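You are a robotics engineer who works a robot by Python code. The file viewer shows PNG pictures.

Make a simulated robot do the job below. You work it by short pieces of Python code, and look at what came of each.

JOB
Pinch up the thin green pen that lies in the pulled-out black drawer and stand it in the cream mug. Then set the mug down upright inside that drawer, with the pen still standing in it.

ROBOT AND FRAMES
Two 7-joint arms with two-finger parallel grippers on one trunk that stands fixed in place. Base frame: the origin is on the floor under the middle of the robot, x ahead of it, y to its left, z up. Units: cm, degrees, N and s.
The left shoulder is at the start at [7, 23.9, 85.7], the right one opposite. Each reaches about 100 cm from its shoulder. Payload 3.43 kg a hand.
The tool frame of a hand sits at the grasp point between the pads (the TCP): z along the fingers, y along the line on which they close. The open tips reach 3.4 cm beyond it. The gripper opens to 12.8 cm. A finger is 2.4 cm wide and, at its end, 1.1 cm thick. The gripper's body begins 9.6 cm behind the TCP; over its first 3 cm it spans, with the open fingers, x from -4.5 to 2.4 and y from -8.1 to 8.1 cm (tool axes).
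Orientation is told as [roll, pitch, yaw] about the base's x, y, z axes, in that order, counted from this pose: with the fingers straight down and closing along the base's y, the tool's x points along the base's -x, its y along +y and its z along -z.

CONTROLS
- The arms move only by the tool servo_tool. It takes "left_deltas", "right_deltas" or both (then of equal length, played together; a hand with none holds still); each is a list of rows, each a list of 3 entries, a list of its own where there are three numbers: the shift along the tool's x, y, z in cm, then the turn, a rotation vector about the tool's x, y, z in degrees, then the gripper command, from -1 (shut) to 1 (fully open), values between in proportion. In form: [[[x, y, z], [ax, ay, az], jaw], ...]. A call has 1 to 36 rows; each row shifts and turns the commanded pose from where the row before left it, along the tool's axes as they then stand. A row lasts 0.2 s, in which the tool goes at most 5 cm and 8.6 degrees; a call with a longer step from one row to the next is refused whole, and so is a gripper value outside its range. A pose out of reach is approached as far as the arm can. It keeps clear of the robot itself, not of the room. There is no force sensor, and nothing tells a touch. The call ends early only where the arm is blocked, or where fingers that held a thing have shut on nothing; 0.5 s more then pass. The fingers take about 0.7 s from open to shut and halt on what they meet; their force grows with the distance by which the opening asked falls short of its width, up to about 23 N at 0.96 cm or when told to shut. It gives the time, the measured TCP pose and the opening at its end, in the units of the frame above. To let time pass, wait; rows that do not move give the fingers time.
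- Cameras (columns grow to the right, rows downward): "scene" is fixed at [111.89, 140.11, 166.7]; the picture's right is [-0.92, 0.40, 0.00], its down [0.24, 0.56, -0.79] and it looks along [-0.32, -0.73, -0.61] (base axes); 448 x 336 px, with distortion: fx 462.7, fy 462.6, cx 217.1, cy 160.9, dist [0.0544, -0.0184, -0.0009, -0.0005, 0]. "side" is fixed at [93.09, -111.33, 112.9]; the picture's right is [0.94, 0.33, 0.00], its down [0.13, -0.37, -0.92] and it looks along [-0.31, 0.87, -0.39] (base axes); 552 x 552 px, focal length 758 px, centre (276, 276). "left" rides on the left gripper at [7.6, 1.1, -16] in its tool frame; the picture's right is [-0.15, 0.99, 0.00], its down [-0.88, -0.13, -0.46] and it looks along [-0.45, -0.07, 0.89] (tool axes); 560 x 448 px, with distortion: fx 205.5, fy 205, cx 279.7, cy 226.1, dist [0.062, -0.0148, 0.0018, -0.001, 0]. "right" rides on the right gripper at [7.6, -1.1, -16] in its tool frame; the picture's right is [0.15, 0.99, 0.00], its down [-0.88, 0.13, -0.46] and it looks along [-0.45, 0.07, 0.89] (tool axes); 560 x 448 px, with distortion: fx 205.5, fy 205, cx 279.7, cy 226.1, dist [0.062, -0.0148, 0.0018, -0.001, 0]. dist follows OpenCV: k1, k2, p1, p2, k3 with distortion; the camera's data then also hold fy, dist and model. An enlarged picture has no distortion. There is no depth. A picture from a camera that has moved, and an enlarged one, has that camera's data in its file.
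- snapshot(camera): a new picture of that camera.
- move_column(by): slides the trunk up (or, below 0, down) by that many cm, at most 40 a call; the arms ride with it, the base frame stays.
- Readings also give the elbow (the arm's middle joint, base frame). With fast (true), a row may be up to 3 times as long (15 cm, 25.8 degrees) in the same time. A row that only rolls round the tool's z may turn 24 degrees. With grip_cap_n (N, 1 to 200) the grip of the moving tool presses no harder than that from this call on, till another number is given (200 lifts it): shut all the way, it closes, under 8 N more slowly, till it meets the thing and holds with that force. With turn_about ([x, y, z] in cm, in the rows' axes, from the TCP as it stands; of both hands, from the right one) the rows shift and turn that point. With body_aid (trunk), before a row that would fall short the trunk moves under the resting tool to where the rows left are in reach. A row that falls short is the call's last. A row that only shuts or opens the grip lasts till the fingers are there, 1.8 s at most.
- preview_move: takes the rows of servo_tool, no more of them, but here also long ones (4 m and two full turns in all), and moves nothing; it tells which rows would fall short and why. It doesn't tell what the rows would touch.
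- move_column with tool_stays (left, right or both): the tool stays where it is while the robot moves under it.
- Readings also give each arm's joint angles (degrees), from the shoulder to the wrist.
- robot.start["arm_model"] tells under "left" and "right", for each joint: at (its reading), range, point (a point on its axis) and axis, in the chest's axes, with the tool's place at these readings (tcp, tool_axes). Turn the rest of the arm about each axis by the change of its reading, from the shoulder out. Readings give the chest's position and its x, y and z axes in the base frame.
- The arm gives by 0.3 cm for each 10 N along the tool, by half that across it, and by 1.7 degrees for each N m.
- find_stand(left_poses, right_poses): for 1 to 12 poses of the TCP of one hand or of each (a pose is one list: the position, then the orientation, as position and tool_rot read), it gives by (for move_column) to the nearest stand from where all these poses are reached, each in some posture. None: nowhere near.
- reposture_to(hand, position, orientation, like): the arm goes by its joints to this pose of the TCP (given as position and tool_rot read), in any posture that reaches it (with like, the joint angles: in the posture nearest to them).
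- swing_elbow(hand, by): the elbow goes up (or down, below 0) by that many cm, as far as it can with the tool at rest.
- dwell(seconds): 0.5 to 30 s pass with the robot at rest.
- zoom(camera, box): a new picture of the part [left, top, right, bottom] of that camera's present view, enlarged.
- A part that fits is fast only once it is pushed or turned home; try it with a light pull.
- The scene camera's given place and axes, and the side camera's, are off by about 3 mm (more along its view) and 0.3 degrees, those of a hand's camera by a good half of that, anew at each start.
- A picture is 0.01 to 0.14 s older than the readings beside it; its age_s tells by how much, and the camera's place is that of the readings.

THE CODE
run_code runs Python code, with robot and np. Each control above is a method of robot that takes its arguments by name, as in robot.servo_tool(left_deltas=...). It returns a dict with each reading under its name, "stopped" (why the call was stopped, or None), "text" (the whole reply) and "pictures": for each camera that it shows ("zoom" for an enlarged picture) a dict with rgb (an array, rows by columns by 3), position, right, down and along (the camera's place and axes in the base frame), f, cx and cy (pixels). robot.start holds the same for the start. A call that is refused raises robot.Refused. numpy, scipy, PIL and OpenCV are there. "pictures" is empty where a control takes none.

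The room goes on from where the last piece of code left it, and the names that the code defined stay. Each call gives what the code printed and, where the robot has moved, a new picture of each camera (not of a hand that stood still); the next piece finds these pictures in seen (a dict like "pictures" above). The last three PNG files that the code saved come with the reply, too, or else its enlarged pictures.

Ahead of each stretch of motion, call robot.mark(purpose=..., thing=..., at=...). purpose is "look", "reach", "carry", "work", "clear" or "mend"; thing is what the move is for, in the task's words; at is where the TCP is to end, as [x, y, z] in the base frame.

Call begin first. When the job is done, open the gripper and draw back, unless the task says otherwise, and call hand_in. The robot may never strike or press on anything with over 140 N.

Request:
begin()

```text
The code runs in /workdir/runs/start0.
clock: 0.0
left_position: [60.27, 40.35, 85.58]
left_tool_rot: [0.0, 0.1, 0.0]
left_width: 12.79
left_joint angles: [106.7, 52.8, -78.1, 87.4, -80.3, 115.3, -142.1]
left_elbow: [34.12, 56.06, 94.39]
right_position: [70.26, -17.28, 79.87]
right_tool_rot: [0.0, -0.1, 0.0]
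right_width: 12.77
right_joint angles: [101.4, 25.7, -81.0, 73.1, -84.2, 106.1, -130.9]
right_elbow: [45.92, -39.87, 94.05]
trunk travel left (down, up): [-33.7, 60.3]
chest position: [0.24, 0.02, 85.63]
chest axes: [[1.0, 0.0, -0.0046], [0.0, 1.0, -0.0009], [0.0046, 0.0009, 1.0]]
at 0 s; pictures: scene, right, left, side
```

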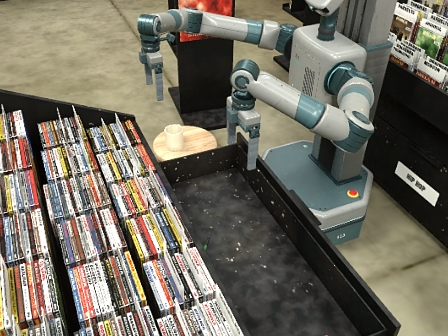

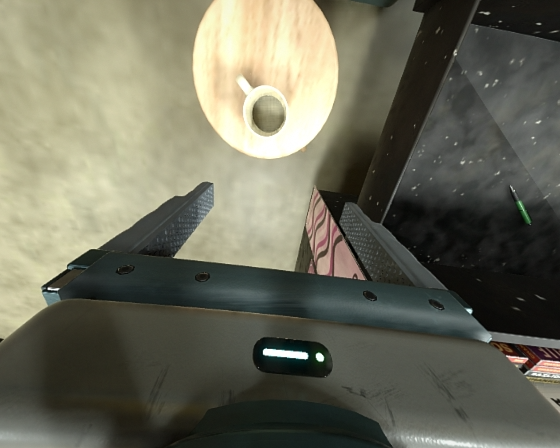

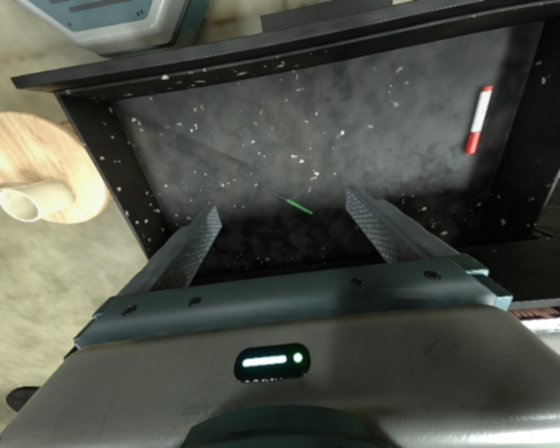

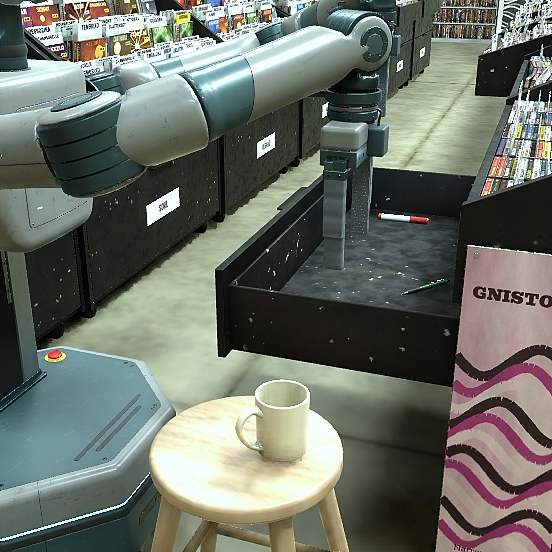

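```python
import json
print(robot.start.keys())
for k,v in robot.start.items():
    if k not in ('pictures','text'): print(k, v)
for c,p in robot.start['pictures'].items():
    print(c, {k:(v if k!='rgb' else v.shape) for k,v in p.items()})
z1=robot.zoom(camera='side', box=[200,350,340,490])
z2=robot.zoom(camera='side', box=[370,240,470,340])
z3=robot.zoom(camera='left', box=[250,160,350,240])
for z in (z1,z2,z3):
    print({k:(v if k!='rgb' else v.shape) for k,v in z['pictures']['zoom'].items()})
```

```text
dict_keys(['stopped', 'text', 'clock', 'left_position', 'left_tool_rot', 'left_width', 'left_joint angles', 'left_elbow', 'right_position', 'right_tool_rot', 'right_width', 'right_joint angles', 'right_elbow', 'trunk travel left (down, up)', 'chest position', 'chest axes', 'pictures', 'arm_model'])
stopped None
clock 0.0
left_position [60.27, 40.35, 85.58]
left_tool_rot [0.0, 0.1, 0.0]
left_width 12.79
left_joint angles [106.7, 52.8, -78.1, 87.4, -80.3, 115.3, -142.1]
left_elbow [34.12, 56.06, 94.39]
right_position [70.26, -17.28, 79.87]
right_tool_rot [0.0, -0.1, 0.0]
right_width 12.77
right_joint angles [101.4, 25.7, -81.0, 73.1, -84.2, 106.1, -130.9]
right_elbow [45.92, -39.87, 94.05]
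trunk travel left (down, up) [-33.7, 60.3]
chest position [0.24, 0.02, 85.63]
chest axes [[1.0, 0.0, -0.0046], [0.0, 1.0, -0.0009], [0.0046, 0.0009, 1.0]]
arm_model {'left': {'at': [106.73, 52.81, -78.1, 87.4, -80.28, 115.27, -142.14], 'range': [[-66.0, 170.0], [-23.0, 147.0], [-147.0, 147.0], [2.0, 144.0], [-164.0, 164.0], [-115.0, 115.0], [-172.0, 172.0]], 'point': [[6.61, 16.25, 0.08], [6.61, 23.87, 0.09], [14.04, 34.11, 2.37], [33.61, 56.06, 9.07], [43.05, 52.77, 14.24], [59.32, 40.06, 24.13], [59.36, 40.07, 18.63]], 'axis': [[0.0, -1.0, -0.0009], [-0.2922, -0.0008, 0.9564], [-0.5781, -0.7965, -0.1773], [0.443, -0.1239, -0.8879], [-0.7108, 0.5551, -0.4321], [0.6133, 0.7898, 0.0056], [-0.0081, -0.0009, 1.0]], 'slides': [False, False, False, False, False, False, False], 'tcp': [59.51, 40.08, 0.53], 'tool_axes': [[-1.0, -0.0005, -0.0081], [-0.0005, 1.0, 0.0009], [0.0081, 0.0009, -1.0]]}, 'right': {'at': [101.36, 25.67, -80.96, 73.12, -84.18, 106.09, -130.92], 'range': [[-66.0, 170.0], [-23.0, 147.0], [-147.0, 147.0], [2.0, 144.0], [-164.0, 164.0], [-115.0, 115.0], [-172.0, 172.0]], 'point': [[6.61, -16.4, 0.05], [6.61, -24.02, 0.05], [17.96, -29.59, 2.37], [45.7, -39.68, 8.59], [54.84, -34.06, 11.98], [69.19, -17.44, 18.46], [69.24, -17.44, 12.96]], 'axis': [[0.0, -1.0, -0.0009], [0.2014, 0.0009, -0.9795], [0.8829, -0.4333, 0.1811], [-0.2656, -0.1424, 0.9535], [0.627, 0.7258, 0.283], [-0.7555, 0.6551, -0.0061], [0.0086, 0.0006, -1.0]], 'slides': [False, False, False, False, False, False, False], 'tcp': [69.39, -17.43, -5.14], 'tool_axes': [[-1.0, 0.0001, -0.0086], [0.0001, 1.0, 0.0006], [0.0086, 0.0006, -1.0]]}}
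scene {'position': array([111.89, 140.11, 166.7 ]), 'right': array([-0.9172,  0.3985,  0.    ]), 'down': array([ 0.2428,  0.5588, -0.793 ]), 'along': array([-0.316 , -0.7273, -0.6093]), 'f': 462.7, 'cx': 217.1, 'cy': 160.9, 'fy': 462.6, 'dist': array([ 0.0544, -0.0184, -0.0009, -0.0005,  0.    ]), 'model': 'radial', 'age_s': 0.038, 'rgb': (336, 448, 3)}
right {'position': array([ 62.6 , -18.37,  95.87]), 'right': array([-0.1459,  0.9893, -0.    ]), 'down': array([0.8814, 0.1299, 0.4543]), 'along': array([ 0.4495,  0.0663, -0.8908]), 'f': 205.5, 'cx': 279.7, 'cy': 226.1, 'fy': 205.0, 'dist': array([ 0.062 , -0.0148,  0.0018, -0.001 ,  0.    ]), 'model': 'radial', 'age_s': 0.038, 'rgb': (448, 560, 3)}
left {'position': array([ 52.68,  41.41, 101.5 ]), 'right': array([ 0.1461,  0.9893, -0.0016]), 'down': array([ 0.8813, -0.1295,  0.4545]), 'along': array([ 0.4494, -0.0679, -0.8907]), 'f': 205.5, 'cx': 279.7, 'cy': 226.1, 'fy': 205.0, 'dist': array([ 0.062 , -0.0148,  0.0018, -0.001 ,  0.    ]), 'model': 'radial', 'age_s': 0.039, 'rgb': (448, 560, 3)}
side {'position': array([  93.09, -111.33,  112.9 ]), 'right': array([0.9431, 0.3326, 0.    ]), 'down': array([ 0.1293, -0.3667, -0.9213]), 'along': array([-0.3064,  0.8689, -0.3888]), 'f': 758.3, 'cx': 276.0, 'cy': 276.0, 'age_s': 0.069, 'rgb': (552, 552, 3)}
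{'position': array([  93.09, -111.33,  112.9 ]), 'right': array([0.9431, 0.3326, 0.    ]), 'down': array([ 0.1293, -0.3667, -0.9213]), 'along': array([-0.3064,  0.8689, -0.3888]), 'f': 2989.9, 'cx': 299.7, 'cy': -291.8, 'age_s': 0.071, 'rgb': (552, 552, 3)}
{'position': array([  93.09, -111.33,  112.9 ]), 'right': array([0.9431, 0.3326, 0.    ]), 'down': array([ 0.1293, -0.3667, -0.9213]), 'along': array([-0.3064,  0.8689, -0.3888]), 'f': 4185.8, 'cx': -518.9, 'cy': 198.7, 'age_s': 0.038, 'rgb': (552, 552, 3)}
{'position': array([ 52.66,  41.45, 101.48]), 'right': array([ 0.1461,  0.9893, -0.0026]), 'down': array([ 0.8817, -0.1291,  0.4538]), 'along': array([ 0.4486, -0.0686, -0.8911]), 'f': 1146.9, 'cx': 167.7, 'cy': 367.8, 'age_s': 0.041, 'rgb': (445, 560, 3)}
at 3 s; pictures: 002_zoom.png, 003_zoom.png, 004_zoom.png
```

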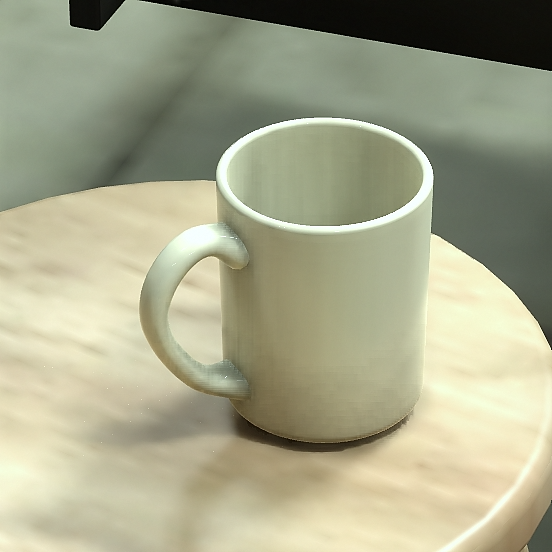

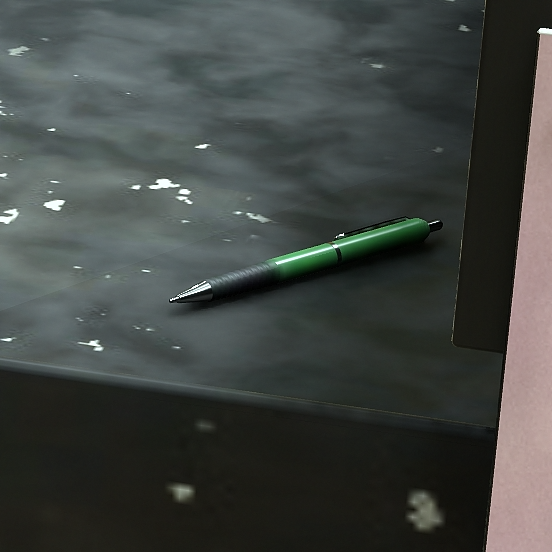

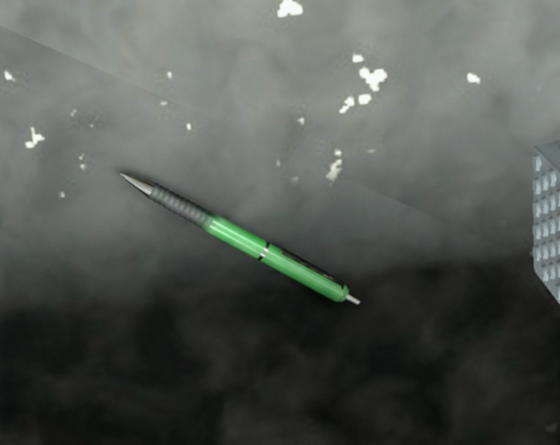

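```python
import cv2
from PIL import Image
from scipy.spatial.transform import Rotation as Rot
def ray(p,u,v):
    if 'dist' in p:
        K=np.array([[p['f'],0,p['cx']],[0,p['fy'],p['cy']],[0,0,1.]])
        x,y=cv2.undistortPoints(np.array([[[u,v]]],float),K,np.array(p['dist']))[0,0]
    else:
        x=(u-p['cx'])/p['f'];y=(v-p['cy'])/p['f']
    d=x*np.array(p['right'])+y*np.array(p['down'])+np.array(p['along'])
    return np.array(p['position']),d/np.linalg.norm(d)
def proj(p,X):
    d=np.atleast_2d(X)-p['position']
    c=np.stack([d@p['right'],d@p['down'],d@p['along']],1)
    if 'dist' in p:
        K=np.array([[p['f'],0,p['cx']],[0,p['fy'],p['cy']],[0,0,1.]])
        return cv2.projectPoints(c,np.zeros(3),np.zeros(3),K,np.array(p['dist']))[0][:,0]
    return np.stack([c[:,0]/c[:,2]*p['f']+p['cx'],c[:,1]/c[:,2]*p['f']+p['cy']],1)
def tri(*rays):
    A=np.zeros((3,3));b=np.zeros(3)
    for o,d in rays:
        M=np.eye(3)-np.outer(d,d);A+=M;b+=M@o
    X=np.linalg.solve(A,b)
    return X,[round(float(np.linalg.norm(np.cross(X-o,d))),2) for o,d in rays]
def onz(p,u,v,z):
    o,d=ray(p,u,v);return o+d*(z-o[2])/d[2]
np.set_printoptions(precision=2,suppress=True)
Z=lambda z:z['pictures']['zoom']
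mug_side,pen_side,pen_left=Z(z1),Z(z2),Z(z3)
print('tip',tri(ray(pen_side,169,301),ray(pen_left,121,174)))
print('end',tri(ray(pen_side,442,224),ray(pen_left,360,302)))
print('ring',tri(ray(pen_side,337,252),ray(pen_left,264,251)))
mug_right=Z(robot.zoom(camera='right', box=[215,60,315,150]))
mug_scene=Z(robot.zoom(camera='scene', box=[140,105,220,175]))
mug_left=Z(robot.zoom(camera='left', box=[0,150,110,240]))
```

```text
tip (array([69.24, 36.47, 46.47]), [0.11, 0.11])
end (array([78.05, 47.74, 46.37]), [0.01, 0.01])
ring (array([74.49, 43.09, 46.52]), [0.07, 0.07])
at 5 s; pictures: 005_zoom.png, 006_zoom.png, 007_zoom.png
```

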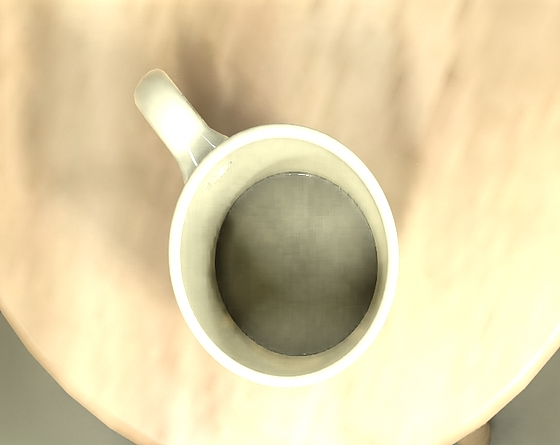

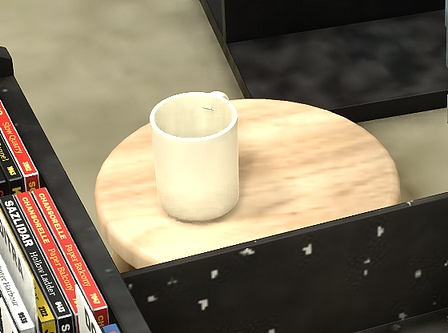

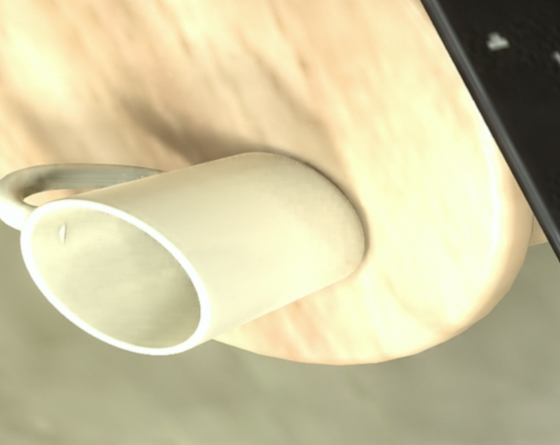

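```python
from scipy.optimize import least_squares
print('rim c',tri(ray(mug_side,325,175),ray(mug_right,283,256),ray(mug_scene,194,115),ray(mug_left,116,277)))
obs=[(mug_side,[(217,177),(433,177),(325,117),(325,233)]),(mug_right,[(169,250),(398,260),(275,125),(290,388)]),(mug_left,[(20,240),(70,200),(160,355),(211,310)]),(mug_scene,[(150,118),(238,113),(195,92),(192,140)])]
def res(q):
    r=[]
    for p,pts in obs:
        for u,v in pts:
            X=onz(p,u,v,q[2]); r.append(np.hypot(X[0]-q[0],X[1]-q[1])-q[3])
    return r
s=least_squares(res,[62,-22,58,4]);print(s.x,s.fun)
# bottom
for z in (47,48,49,50,51):
    print(z,onz(mug_side,320,443,z),onz(mug_scene,198,221,z),onz(mug_right,297,264,z))
print('handle', tri(ray(mug_side,141,308),ray(mug_right,146,80)))
S=robot.start['pictures']
for c in ('side','scene','left'):
    im=Image.fromarray(S[c]['rgb']);im.resize((im.width*2,im.height*2),Image.LANCZOS).save(c+'_big.png')
```

```text
rim c (array([ 62.16, -21.28,  54.41]), [0.4, 0.52, 0.58, 0.25])
[ 62.29 -21.5   54.44   4.02] [-0.11  0.09 -0.39  0.36 -0.67  0.56  0.22 -0.19 -0.47 -0.06  0.06  0.56
  0.02  0.13  0.67 -0.77]
47 [ 64.36 -27.67  47.  ] [ 64.13 -16.32  47.  ] [ 61.81 -20.82  47.  ]
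48 [ 64.8  -28.94  48.  ] [ 64.52 -15.01  48.  ] [ 61.83 -20.77  48.  ]
49 [ 65.23 -30.21  49.  ] [ 64.92 -13.7   49.  ] [ 61.85 -20.72  49.  ]
50 [ 65.67 -31.48  50.  ] [ 65.32 -12.4   50.  ] [ 61.86 -20.67  50.  ]
51 [ 66.1  -32.75  51.  ] [ 65.72 -11.09  51.  ] [ 61.88 -20.62  51.  ]
handle (array([ 57.02, -26.61,  50.41]), [0.06, 0.06])
at 5 s; pictures: side_big.png, scene_big.png, left_big.png
```

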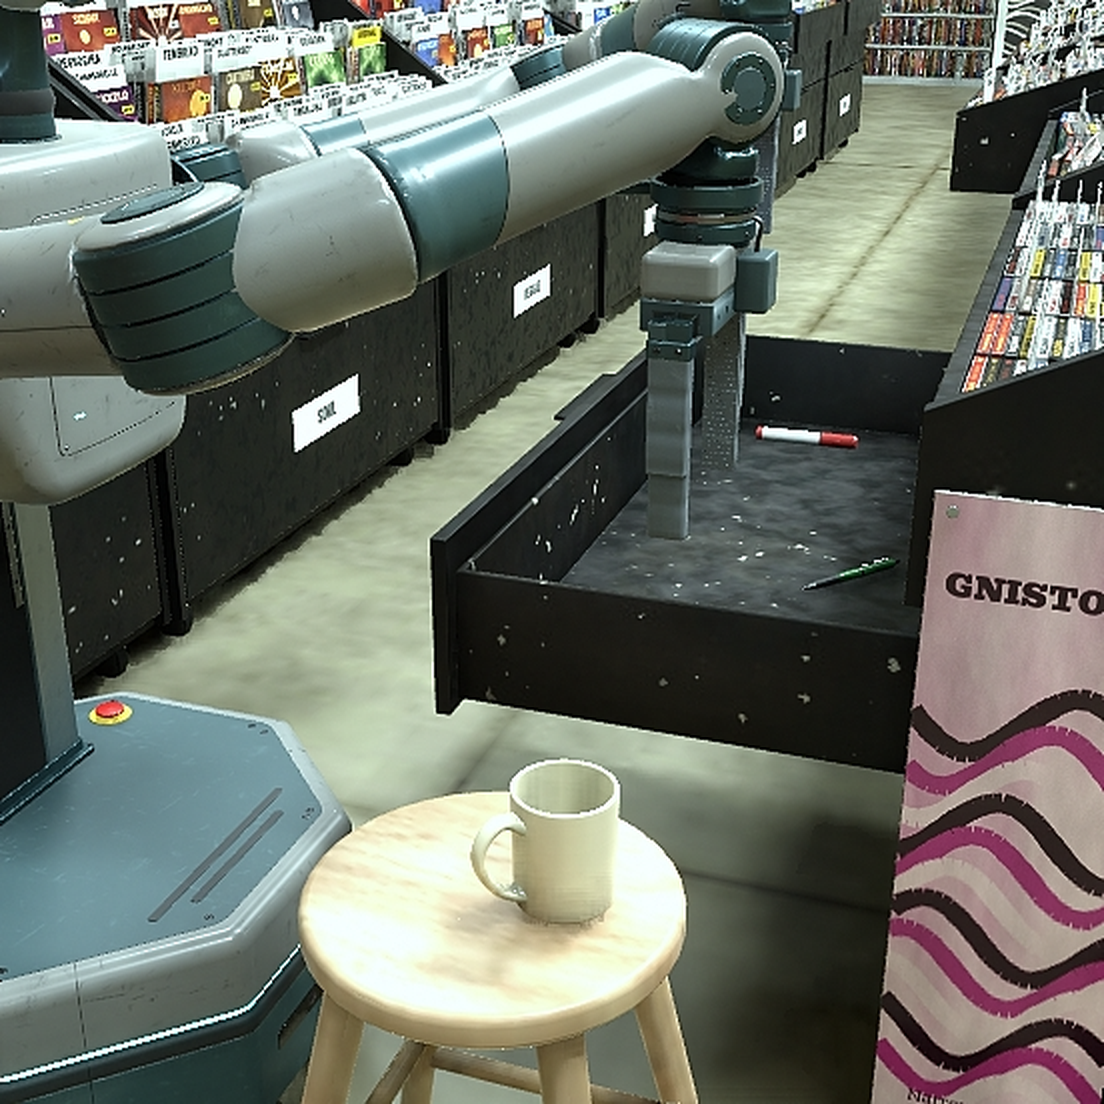

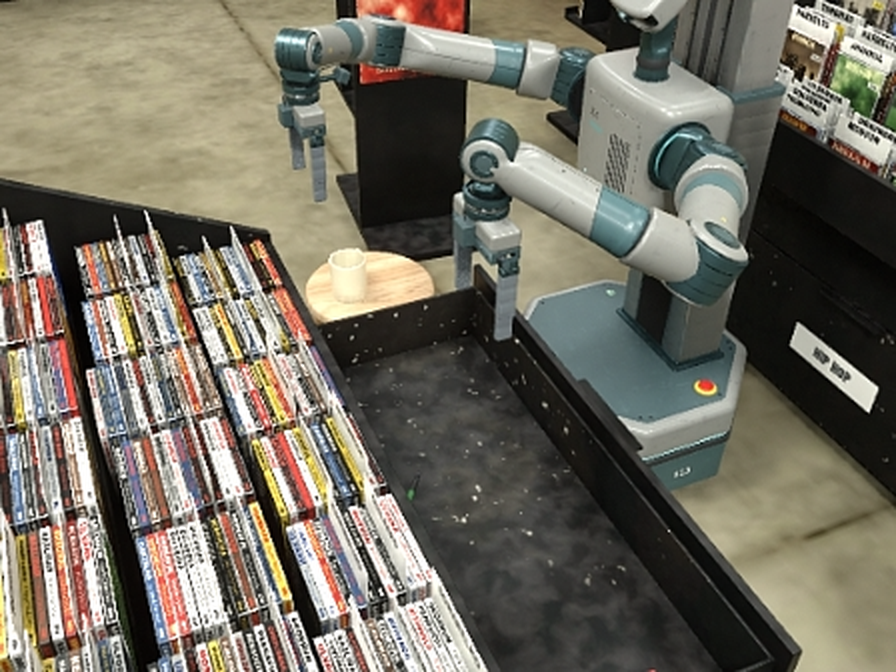

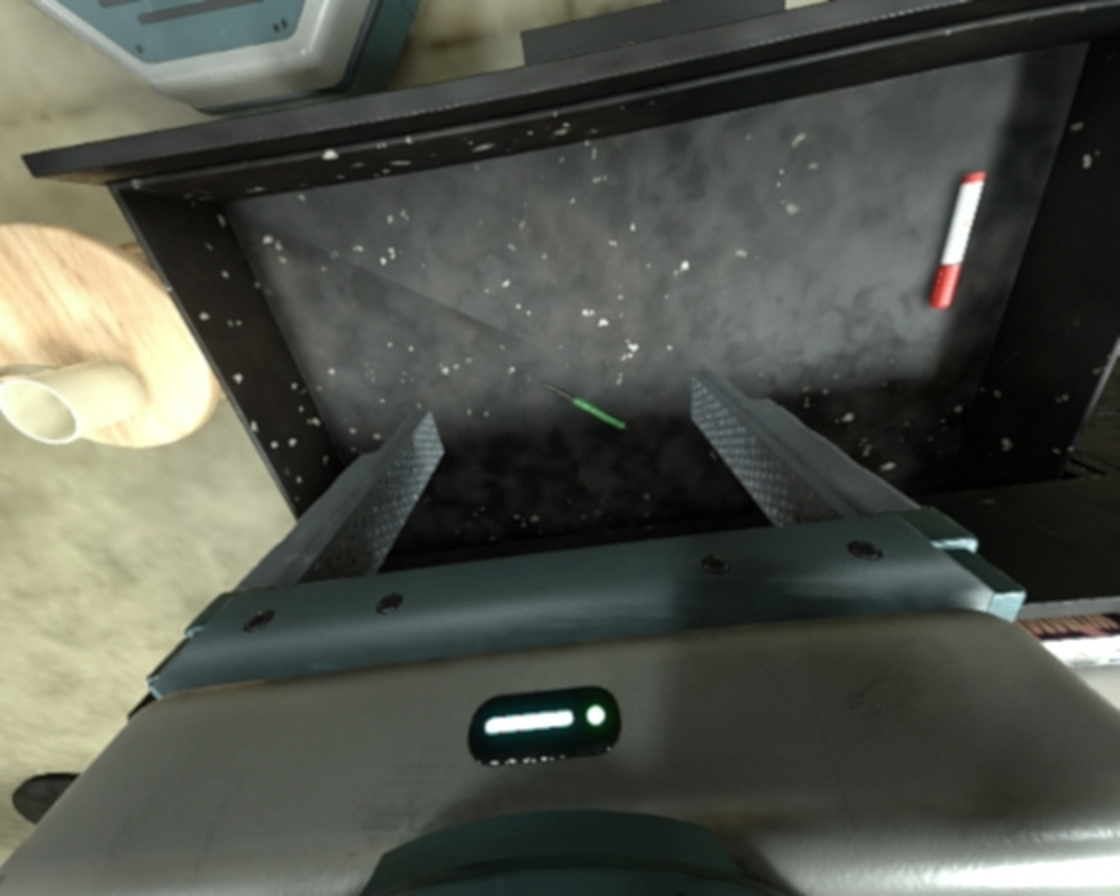

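```python
sd,sc,lf,rt=S['side'],S['scene'],S['left'],S['right']
R2=lambda p,u,v: ray(p,u/2-.25,v/2-.25)
print('front panel top right outer', tri(R2(sd,431,538),R2(lf,24,156),R2(sc,482,265)))
print('side wall top front', tri(R2(sd,458,571),R2(lf,108,184),R2(sc,476,287)))
print('floor corner', tri(R2(lf,220,203),R2(sc,473,331)))
for nm,p,u,v in [('fl corner FL',lf,1088,44),('fl FR',lf,220,203),('fl R',lf,340,460),('fl L',lf,985,370)]:
    print(nm,onz(p,u/2,v/2,45.9))
print('cab top front right corner', tri(R2(sd,925,405),R2(sc,268,231)))
print('marker', tri(R2(sd,757,432),R2(lf,975,174)),tri(R2(sd,858,441),R2(lf,940,307)))
a=Z(robot.zoom(camera='side', box=[400,130,552,330]))
b=Z(robot.zoom(camera='scene', box=[100,90,280,330]))
im=Image.fromarray((255*(rt['rgb']/255.)**0.6).astype('uint8'));im.resize((im.width*2,im.height*2),Image.LANCZOS).save('right_big.png')
for n,p in (('a',a),('b',b)):
    im=Image.fromarray((255*(p['rgb']/255.)**0.55).astype('uint8'));im.resize((im.width*2,im.height*2),Image.LANCZOS).save(n+'.png')
```

```text
front panel top right outer (array([41.65,  2.05, 62.07]), [0.13, 0.21, 0.32])
side wall top front (array([43.48,  3.79, 58.37]), [0.05, 0.24, 0.25])
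floor corner (array([44.74,  6.12, 49.27]), [0.35, 0.35])
fl corner FL [44.03 94.37 45.9 ]
fl FR [44.02  4.18 45.9 ]
fl R [77.2   4.25 45.9 ]
fl L [76.71 94.63 45.9 ]
cab top front right corner (array([83.17, -0.37, 79.27]), [0.1, 0.1])
marker (array([53.5 , 85.86, 46.91]), [0.04, 0.04]) (array([67.19, 85.96, 47.05]), [0.11, 0.11])
at 8 s; pictures: right_big.png, a.png, b.png
```

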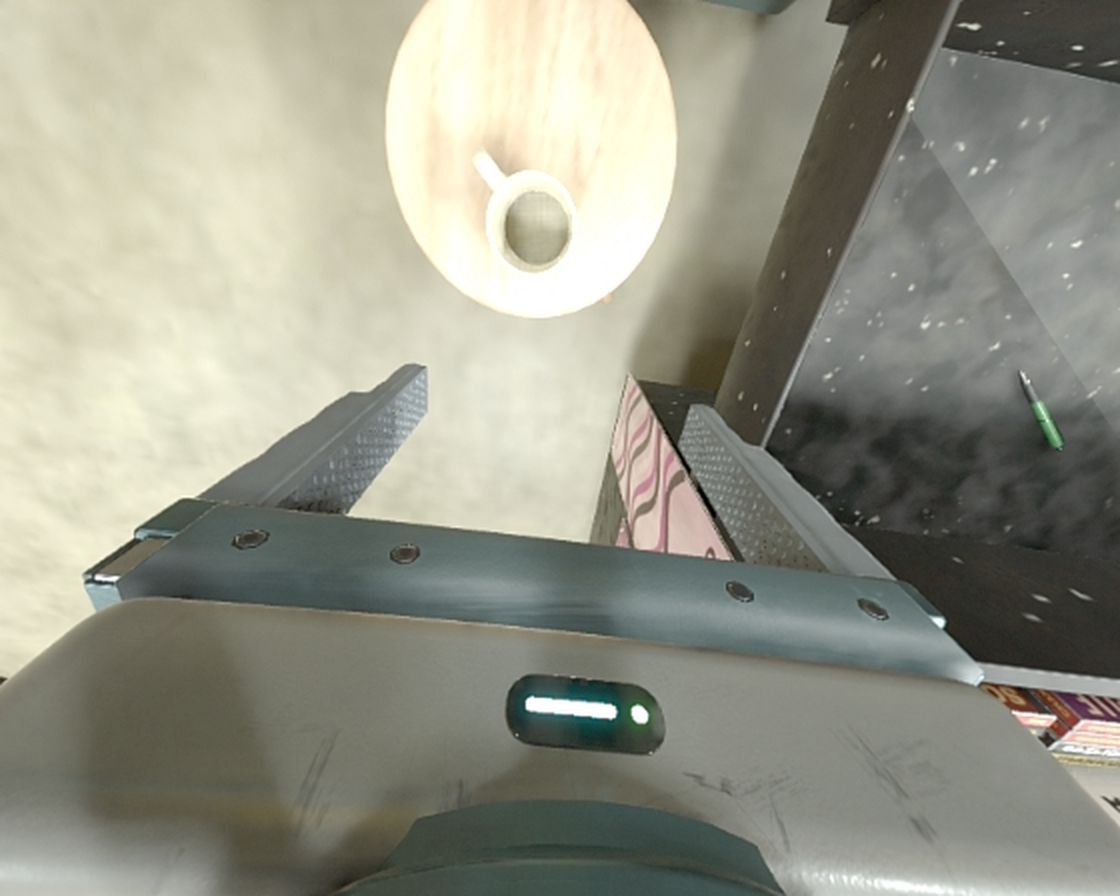

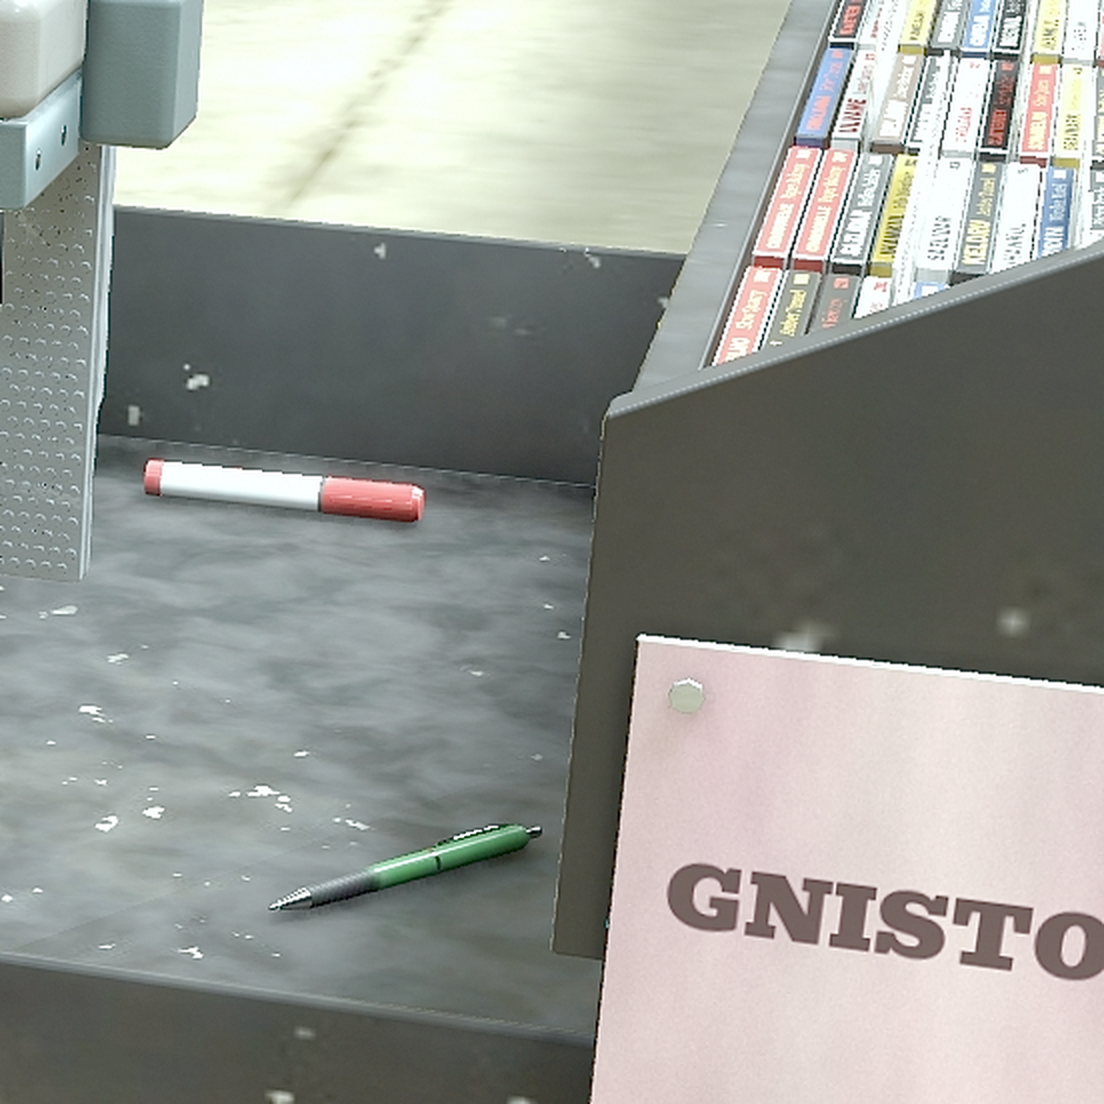

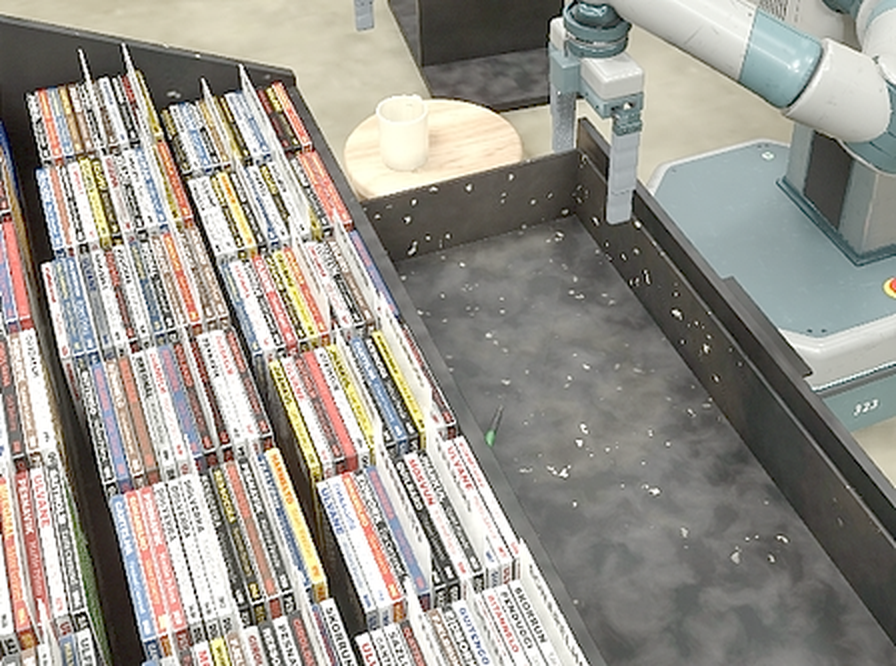

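```python
from scipy.spatial.transform import Slerp
from scipy.interpolate import CubicSpline, PchipInterpolator
R0=np.diag([-1.,1,-1])
def RR(rpy): return Rot.from_euler('xyz',rpy,degrees=True).as_matrix()@R0
def rpy(R): return Rot.from_matrix(R@R0).as_euler('xyz',degrees=True)
jaw=lambda w: float(np.clip(-1+2*w/12.8,-1,1))
last=robot.start
def pose(h,r=None):
    r=r or last
    return np.array(r[h+'_position'],float),RR(r[h+'_tool_rot'])
def path(wps,vmax=4.0,wmax=7.0,ramp=3):
    # wps: list of (pos, rpy, width); smooth curve, eased at both ends
    P=np.array([np.r_[w[0],w[1],w[2]] for w in wps],float)
    seg=[max(np.linalg.norm(P[i+1,:3]-P[i,:3])/vmax,np.degrees(Rot.from_matrix(RR(P[i,3:6]).T@RR(P[i+1,3:6])).magnitude())/wmax,1e-3) for i in range(len(P)-1)]
    t=np.r_[0,np.cumsum(seg)]
    f=PchipInterpolator(t,P,axis=0)
    tt=np.linspace(0,t[-1],400);Q=f(tt)
    Rs=Rot.from_euler('xyz',Q[:,3:6],degrees=True)
    c=np.r_[0,np.cumsum(np.maximum(np.linalg.norm(np.diff(Q[:,:3],axis=0),axis=1)/vmax,np.degrees((Rs[:-1].inv()*Rs[1:]).magnitude())/wmax)+1e-9)]
    n=1
    while True:
        v=np.array([min(1,(i+1)/ramp,(n-i)/ramp) for i in range(n)])
        if v.sum()>=c[-1]: break
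        n+=1
    Q=f(np.interp(np.cumsum(v)/v.sum()*c[-1],c,tt))
    return [(q[:3],RR(q[3:6]),q[6]) for q in Q]
def rows(p,R,poses):
    out=[]
    for q,Rq,w in poses:
        out.append([[float(x) for x in R.T@(q-p)],[float(x) for x in Rot.from_matrix(R.T@Rq).as_rotvec(degrees=True)],jaw(w)])
        p,R=q,Rq
    return out
def show(r,h):
    print(r['stopped'],r['clock'],{k:r[k] for k in r if k.startswith(h)},r.get('chest position'))
tip=np.array([69.24,36.47,46.45]);end=np.array([78.05,47.74,46.45])
d=(end-tip)/np.linalg.norm(end-tip);yaw=np.degrees(np.arctan2(d[1],d[0]));print(yaw,np.linalg.norm(end-tip))
G=tip+d*3.1;G[2]=49.55
og=[0,-30,yaw];Rg=RR(og)
pre=G-Rg[:,2]*3+[0,0,3]
p,R=pose('left')
P1=path([(p,rpy(R),12.8),(pre,og,4.5)])
print(len(P1),G,pre)
print(robot.preview_move(left_deltas=rows(p,R,P1+[(G,Rg,4.5)]))['text'])
seq=[(pre,Rg,4),(G,Rg,4),(G+[-2,-2,10],Rg,0),(np.array([58,12,72.]),RR([0,10,100]),0),(np.array([60,-20,69.]),RR([0,42,145]),0),(np.array([61,-21,58.]),RR([0,42,145]),0)]
r=robot.preview_move(left_deltas=rows(p,R,seq));print(r)
fz=Z(robot.zoom(camera='side', box=[305,195,390,280]))
```

```text
51.98449969742003 14.304859314233052
11 [71.15 38.91 49.55] [70.23 37.73 55.15]
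every row is in reach
{'stopped': None, 'text': 'every row is in reach', 'every row is in reach': '', 'pictures': {}}
at 11 s; pictures: scene, side, 012_zoom.png
```

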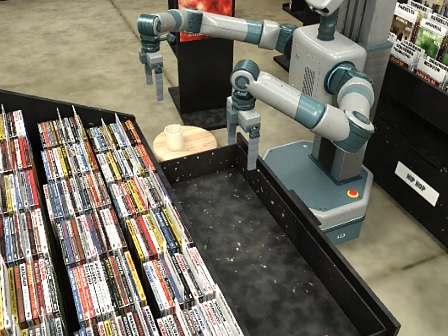

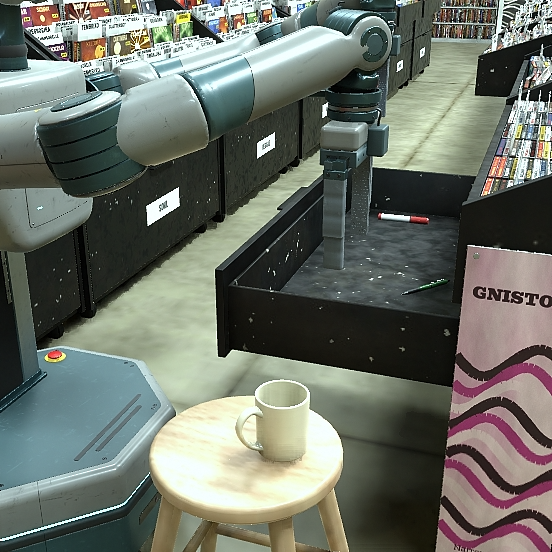

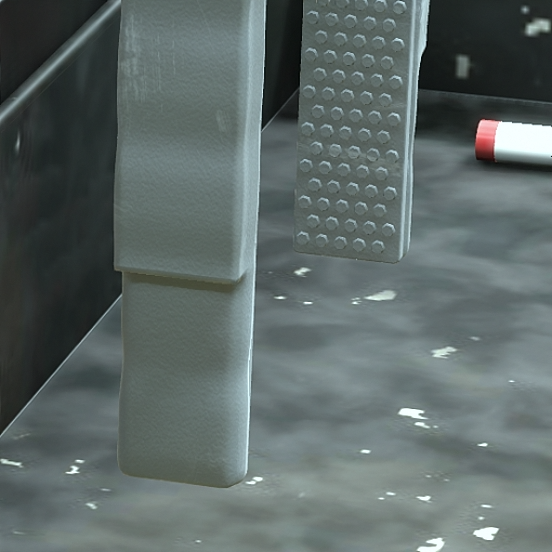

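```python
p,R=pose('right')
for sy in (-7.49,6.39):
    print(proj(fz,[p+R@np.array([sx,sy,3.4]) for sx in (1.2,-1.2)]))
AM=robot.start['arm_model'];CP=np.array(robot.start['chest position']);CA=np.array(robot.start['chest axes']).T
def fk(h,q):
    m=AM[h];Rr=np.eye(3);t=np.zeros(3);pts=[];ax=[]
    for i in range(7):
        a=np.array(m['axis'][i]);a/=np.linalg.norm(a);c=np.array(m['point'][i])
        pts.append(CP+CA@(Rr@c+t));ax.append(CA@Rr@a)
        Ri=Rot.from_rotvec(a*np.radians(q[i]-m['at'][i])).as_matrix()
        t=t+Rr@(c-Ri@c);Rr=Rr@Ri
    return CP+CA@(Rr@np.array(m['tcp'])+t),CA@Rr@np.array(m['tool_axes']).T,np.array(pts),np.array(ax)
def ik(h,q,p,R):
    q=np.array(q,float);rg=np.array(AM[h]['range'])
    for it in range(60):
        x,Rx,pts,ax=fk(h,q)
        e=np.r_[(p-x)/100,Rot.from_matrix(R@Rx.T).as_rotvec()]
        J=np.vstack([np.cross(ax,(x-pts)/100).T,ax.T])
        q=np.clip(q+0.4*np.degrees(J.T@np.linalg.solve(J@J.T+1e-5*np.eye(6),e)),rg[:,0],rg[:,1])
    return q
q=robot.start['left_joint angles']
P2=path([(G,og,0),(G+[-2,-2,10],og,0),([58,12,72.],[0,10,100],0),([60,-20,69.],[0,42,145],0),([61,-21,58.],[0,42,145],0)])
for pp,Rq,w in P1+[(G,Rg,4)]+P2:
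    q=ik('left',q,pp,Rq);x,_,pts,_=fk('left',q);print(x,q.round(),'elbow',pts[3],'wrist',pts[5])
```

```text
[[123.89 460.69]
 [242.4  475.91]]
[[298.24 237.55]
 [404.71 249.55]]
[60.64 40.25 84.45] [ 105.   53.  -79.   87.  -82.  113. -141.] elbow [33.99 56.18 93.86] wrist [ 60.22  40.24 108.05]
[61.38 40.06 82.2 ] [ 104.   54.  -79.   90.  -84.  110. -137.] elbow [33.69 56.68 92.78] wrist [ 60.05  39.93 105.76]
[62.48 39.77 78.82] [ 101.   55.  -80.   93.  -88.  104. -130.] elbow [33.39 57.21 91.25] wrist [ 59.83  39.23 102.26]
[63.59 39.48 75.44] [  98.   56.  -81.   96.  -92.   99. -123.] elbow [33.32 57.48 89.8 ] wrist [59.7  38.26 98.68]
[64.69 39.19 72.05] [  95.   56.  -83.   99.  -98.   95. -115.] elbow [33.55 57.44 88.4 ] wrist [59.71 37.06 95.02]
[65.8  38.89 68.67] [  92.   55.  -84.  100. -103.   92. -107.] elbow [34.1  57.08 87.  ] wrist [59.89 35.63 91.29]
[66.91 38.6  65.29] [  89.   53.  -86.  100. -110.   90.  -99.] elbow [34.97 56.37 85.54] wrist [60.28 34.02 87.47]
[68.01 38.31 61.91] [  86.   51.  -88.  100. -116.   89.  -91.] elbow [36.14 55.28 83.97] wrist [60.9  32.25 83.58]
[69.12 38.02 58.53] [  84.   48.  -90.   98. -121.   89.  -83.] elbow [37.52 53.78 82.26] wrist [61.79 30.37 79.62]
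[69.86 37.83 56.28] [  82.   46.  -91.   96. -125.   89.  -78.] elbow [38.53 52.55 81.04] wrist [62.53 29.08 76.94]
[70.23 37.73 55.15] [  81.   45.  -92.   94. -126.   89.  -76.] elbow [39.04 51.85 80.41] wrist [62.95 28.43 75.58]
[71.15 38.91 49.55] [  77.   44.  -93.   89. -130.   83.  -76.] elbow [39.06 51.22 77.8 ] wrist [63.88 29.61 69.99]
[70.96 38.81 50.83] [  78.   44.  -93.   90. -129.   85.  -76.] elbow [38.98 51.47 78.42] wrist [63.69 29.51 71.27]
[70.56 38.49 53.38] [  80.   45.  -92.   93. -127.   87.  -76.] elbow [38.88 51.88 79.62] wrist [63.29 29.19 73.82]
[69.85 37.74 57.14] [  82.   46.  -91.   96. -125.   91.  -76.] elbow [38.85 52.24 81.36] wrist [62.58 28.44 77.58]
[68.69 36.34 60.57] [  85.   46.  -90.   99. -123.   95.  -75.] elbow [39.   52.25 82.9 ] wrist [61.5  27.07 81.05]
[67.02 34.11 63.3 ] [  87.   44.  -88.  101. -118.  100.  -71.] elbow [39.66 51.59 84.06] wrist [60.88 25.25 84.29]
[65.27 31.51 65.49] [  88.   43.  -85.  102. -111.  105.  -64.] elbow [40.52 50.57 84.88] wrist [60.69 23.52 87.22]
[63.74 29.01 67.12] [  89.   41.  -82.  102. -105.  107.  -58.] elbow [41.26 49.61 85.35] wrist [60.61 22.19 89.5 ]
[62.4  26.59 68.41] [  89.   40.  -80.  101. -100.  109.  -51.] elbow [41.86 48.8  85.58] wrist [60.49 21.16 91.3 ]
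[61.21 24.18 69.47] [ 89.  39. -77. 101. -95. 109. -43.] elbow [42.33 48.12 85.64] wrist [60.23 20.32 92.73]
[60.16 21.74 70.35] [ 88.  38. -75. 102. -91. 108. -36.] elbow [42.71 47.55 85.57] wrist [59.82 19.57 93.85]
[59.26 19.23 71.07] [ 88.  37. -73. 103. -89. 107. -28.] elbow [43.05 47.03 85.37] wrist [59.23 18.83 94.66]
[58.55 16.61 71.61] [ 87.  36. -71. 104. -87. 104. -20.] elbow [43.39 46.48 85.05] wrist [58.5  17.97 95.17]
[58.09 13.77 71.94] [ 87.  35. -70. 105. -86. 101. -12.] elbow [43.81 45.77 84.6 ] wrist [57.71 16.86 95.33]
[58.01 10.57 71.99] [ 86.  33. -69. 106. -87.  97.  -5.] elbow [44.43 44.65 84.01] wrist [56.98 15.27 95.1 ]
[58.08  7.08 71.93] [ 85.  31. -68. 107. -90.  94.   3.] elbow [45.18 43.15 83.36] wrist [56.1  13.2  94.64]
[58.2   3.42 71.83] [ 84.  28. -68. 108. -94.  90.  12.] elbow [46.   41.33 82.71] wrist [55.02 10.76 94.03]
[58.36 -0.35 71.67] [ 83.  25. -69. 109. -99.  87.  21.] elbow [46.86 39.13 82.06] wrist [53.75  7.98 93.27]
[58.55 -4.22 71.46] [  82.   21.  -70.  110. -105.   85.   30.] elbow [47.7  36.49 81.4 ] wrist [52.33  4.83 92.35]
[58.78 -8.11 71.19] [  82.   17.  -71.  110. -112.   84.   39.] elbow [48.46 33.4  80.74] wrist [50.83  1.36 91.3 ]
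[ 59.04 -11.98  70.83] [  81.   12.  -72.  109. -120.   84.   48.] elbow [49.02 29.9  80.08] wrist [49.35 -2.4  90.1 ]
[ 59.37 -15.84  70.32] [  80.    7.  -74.  107. -128.   85.   55.] elbow [49.3  26.07 79.39] wrist [47.97 -6.42 88.71]
[ 59.86 -19.57  69.34] [  79.    2.  -76.  104. -134.   85.   61.] elbow [49.19 22.2  78.55] wrist [ 47.01 -10.5   86.93]
[ 60.4  -20.62  65.77] [  77.    1.  -79.  101. -138.   82.   61.] elbow [48.74 21.5  76.4 ] wrist [ 47.46 -11.58  83.31]
[ 60.7  -20.9   61.89] [  74.    1.  -81.  100. -141.   80.   61.] elbow [48.16 21.53 74.08] wrist [ 47.76 -11.86  79.43]
[ 60.9  -20.99  59.3 ] [  72.    1.  -83.   99. -144.   78.   61.] elbow [47.71 21.61 72.57] wrist [ 47.96 -11.94  76.84]
[ 61. -21.  58.] [  71.    1.  -84.   98. -145.   76.   61.] elbow [47.46 21.66 71.83] wrist [ 48.06 -11.95  75.54]
at 11 s; pictures: none, as the robot has not moved
```

```python
p,R=pose('left')
robot.mark(purpose='reach',thing='thin green pen',at=[float(x) for x in G])
last=robot.servo_tool(left_deltas=rows(p,R,P1));show(last,'left')
print(last['text'])
L=last['pictures']['left'];print(proj(L,[tip,end]))
zl=Z(robot.zoom(camera='left', box=[215,130,345,260]))
zs=Z(robot.zoom(camera='side', box=[365,215,465,315]))
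```

```text
None 14.4 {'left_position': [70.19, 37.58, 55.32], 'left_tool_rot': [-0.4, -29.9, 52.0], 'left_width': 4.54, 'left_joint angles': [84.7, 45.4, -97.2, 96.1, -124.4, 87.1, -73.0], 'left_elbow': [39.25, 51.94, 82.54], "left joints allow a turn about the tool's z of": [110.0, -280.0]} [0.35, 0.12, 85.77]
clock: 14.4
left_position: [70.19, 37.58, 55.32]
left_tool_rot: [-0.4, -29.9, 52.0]
left_width: 4.54
left_joint angles: [84.7, 45.4, -97.2, 96.1, -124.4, 87.1, -73.0]
left_elbow: [39.25, 51.94, 82.54]
right_position: [70.23, -17.29, 79.88]
right_tool_rot: [0.0, 0.0, 0.0]
right_width: 12.77
right_joint angles: [101.2, 25.7, -81.0, 73.3, -84.2, 106.0, -130.8]
right_elbow: [45.89, -39.61, 94.02]
left joints allow a turn about the tool's z of: [110.0, -280.0]
trunk travel left (down, up): [-33.7, 60.3]
chest position: [0.35, 0.12, 85.77]
chest axes: [[1.0, 0.0, -0.0048], [0.0, 1.0, -0.0006], [0.0048, 0.0006, 1.0]]
Traceback (most recent call last):
  File "code7", line 6, in <module>
    L=last['pictures']['left'];print(proj(L,[tip,end]))
      ~~~~~~~~~~~~~~~~^^^^^^^^
KeyError: 'left'
at 14 s; pictures: scene, left, side
```

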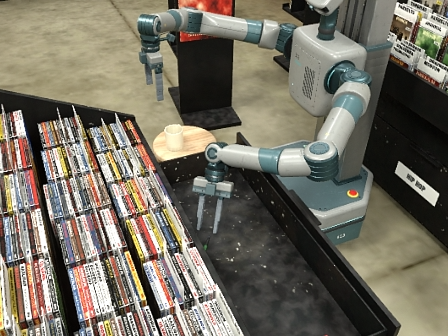

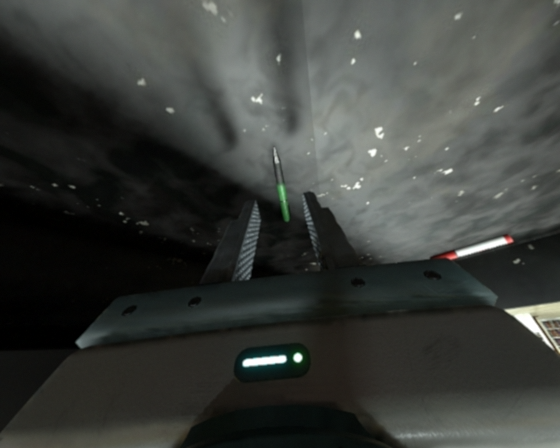

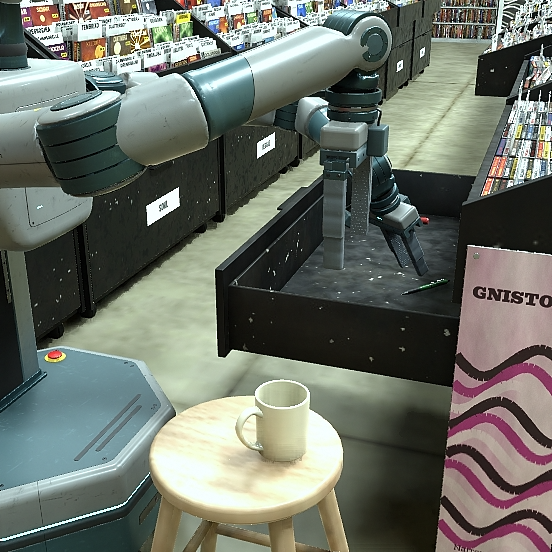

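```python
zl=Z(robot.zoom(camera='left', box=[222,135,342,231]))
rr=robot.zoom(camera='side', box=[370,220,462,312]);zs=Z(rr)
print(rr['text'])
p,R=pose('left');w=last['left_width']
def corners(p,R,w):
    return {(sx,sy):p+R@np.array([sx,sy,3.4]) for sy in (-w/2-1.1,-w/2,w/2,w/2+1.1) for sx in (1.2,-1.2)}
def overlay(pic,pts,name,g=0.7,k=2):
    im=cv2.resize((255*(pic['rgb']/255.)**g).astype('uint8'),None,fx=k,fy=k,interpolation=cv2.INTER_CUBIC)
    for u,v in proj(pic,np.array(pts)):
        cv2.circle(im,(int(round(u*k)),int(round(v*k))),2,(255,0,0),-1)
    Image.fromarray(im).save(name)
C=corners(p,R,w)
pts=list(C.values())+[tip,end]
for k,X in list(C.items())+[('tip',tip),('end',end)]: print(k,X,proj(zl,X)*2,proj(zs,X)*2)
overlay(zl,pts,'zl.png');overlay(zs,pts,'zs.png')
```

```text
6.00 times; it has an f, cx and cy of its own
(1.2, -3.37) [73.26 36.   51.79] [[211.58 601.89]] [[618.71 655.13]]
(-1.2, -3.37) [74.54 37.64 52.99] [[259.04 800.42]] [[713.18 566.85]]
(1.2, -2.27) [72.4  36.68 51.79] [[311.94 587.54]] [[575.49 634.86]]
(-1.2, -2.27) [73.68 38.32 52.98] [[354.51 787.44]] [[669.6  547.13]]
(1.2, 2.27) [68.83 39.48 51.76] [[733.6  527.25]] [[401.95 553.48]]
(-1.2, 2.27) [70.11 41.12 52.96] [[755.29 732.98]] [[494.61 467.94]]
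(1.2, 3.37) [67.96 40.17 51.75] [[837.62 512.38]] [[361.04 534.29]]
(-1.2, 3.37) [69.24 41.8  52.95] [[854.06 719.55]] [[453.36 449.27]]
tip [69.24 36.47 46.45] [[472.7   74.82]] [[373.82 893.81]]
end [78.05 47.74 46.45] [[601.83 786.85]] [[961.17 722.97]]
at 17 s; pictures: zl.png, zs.png
```

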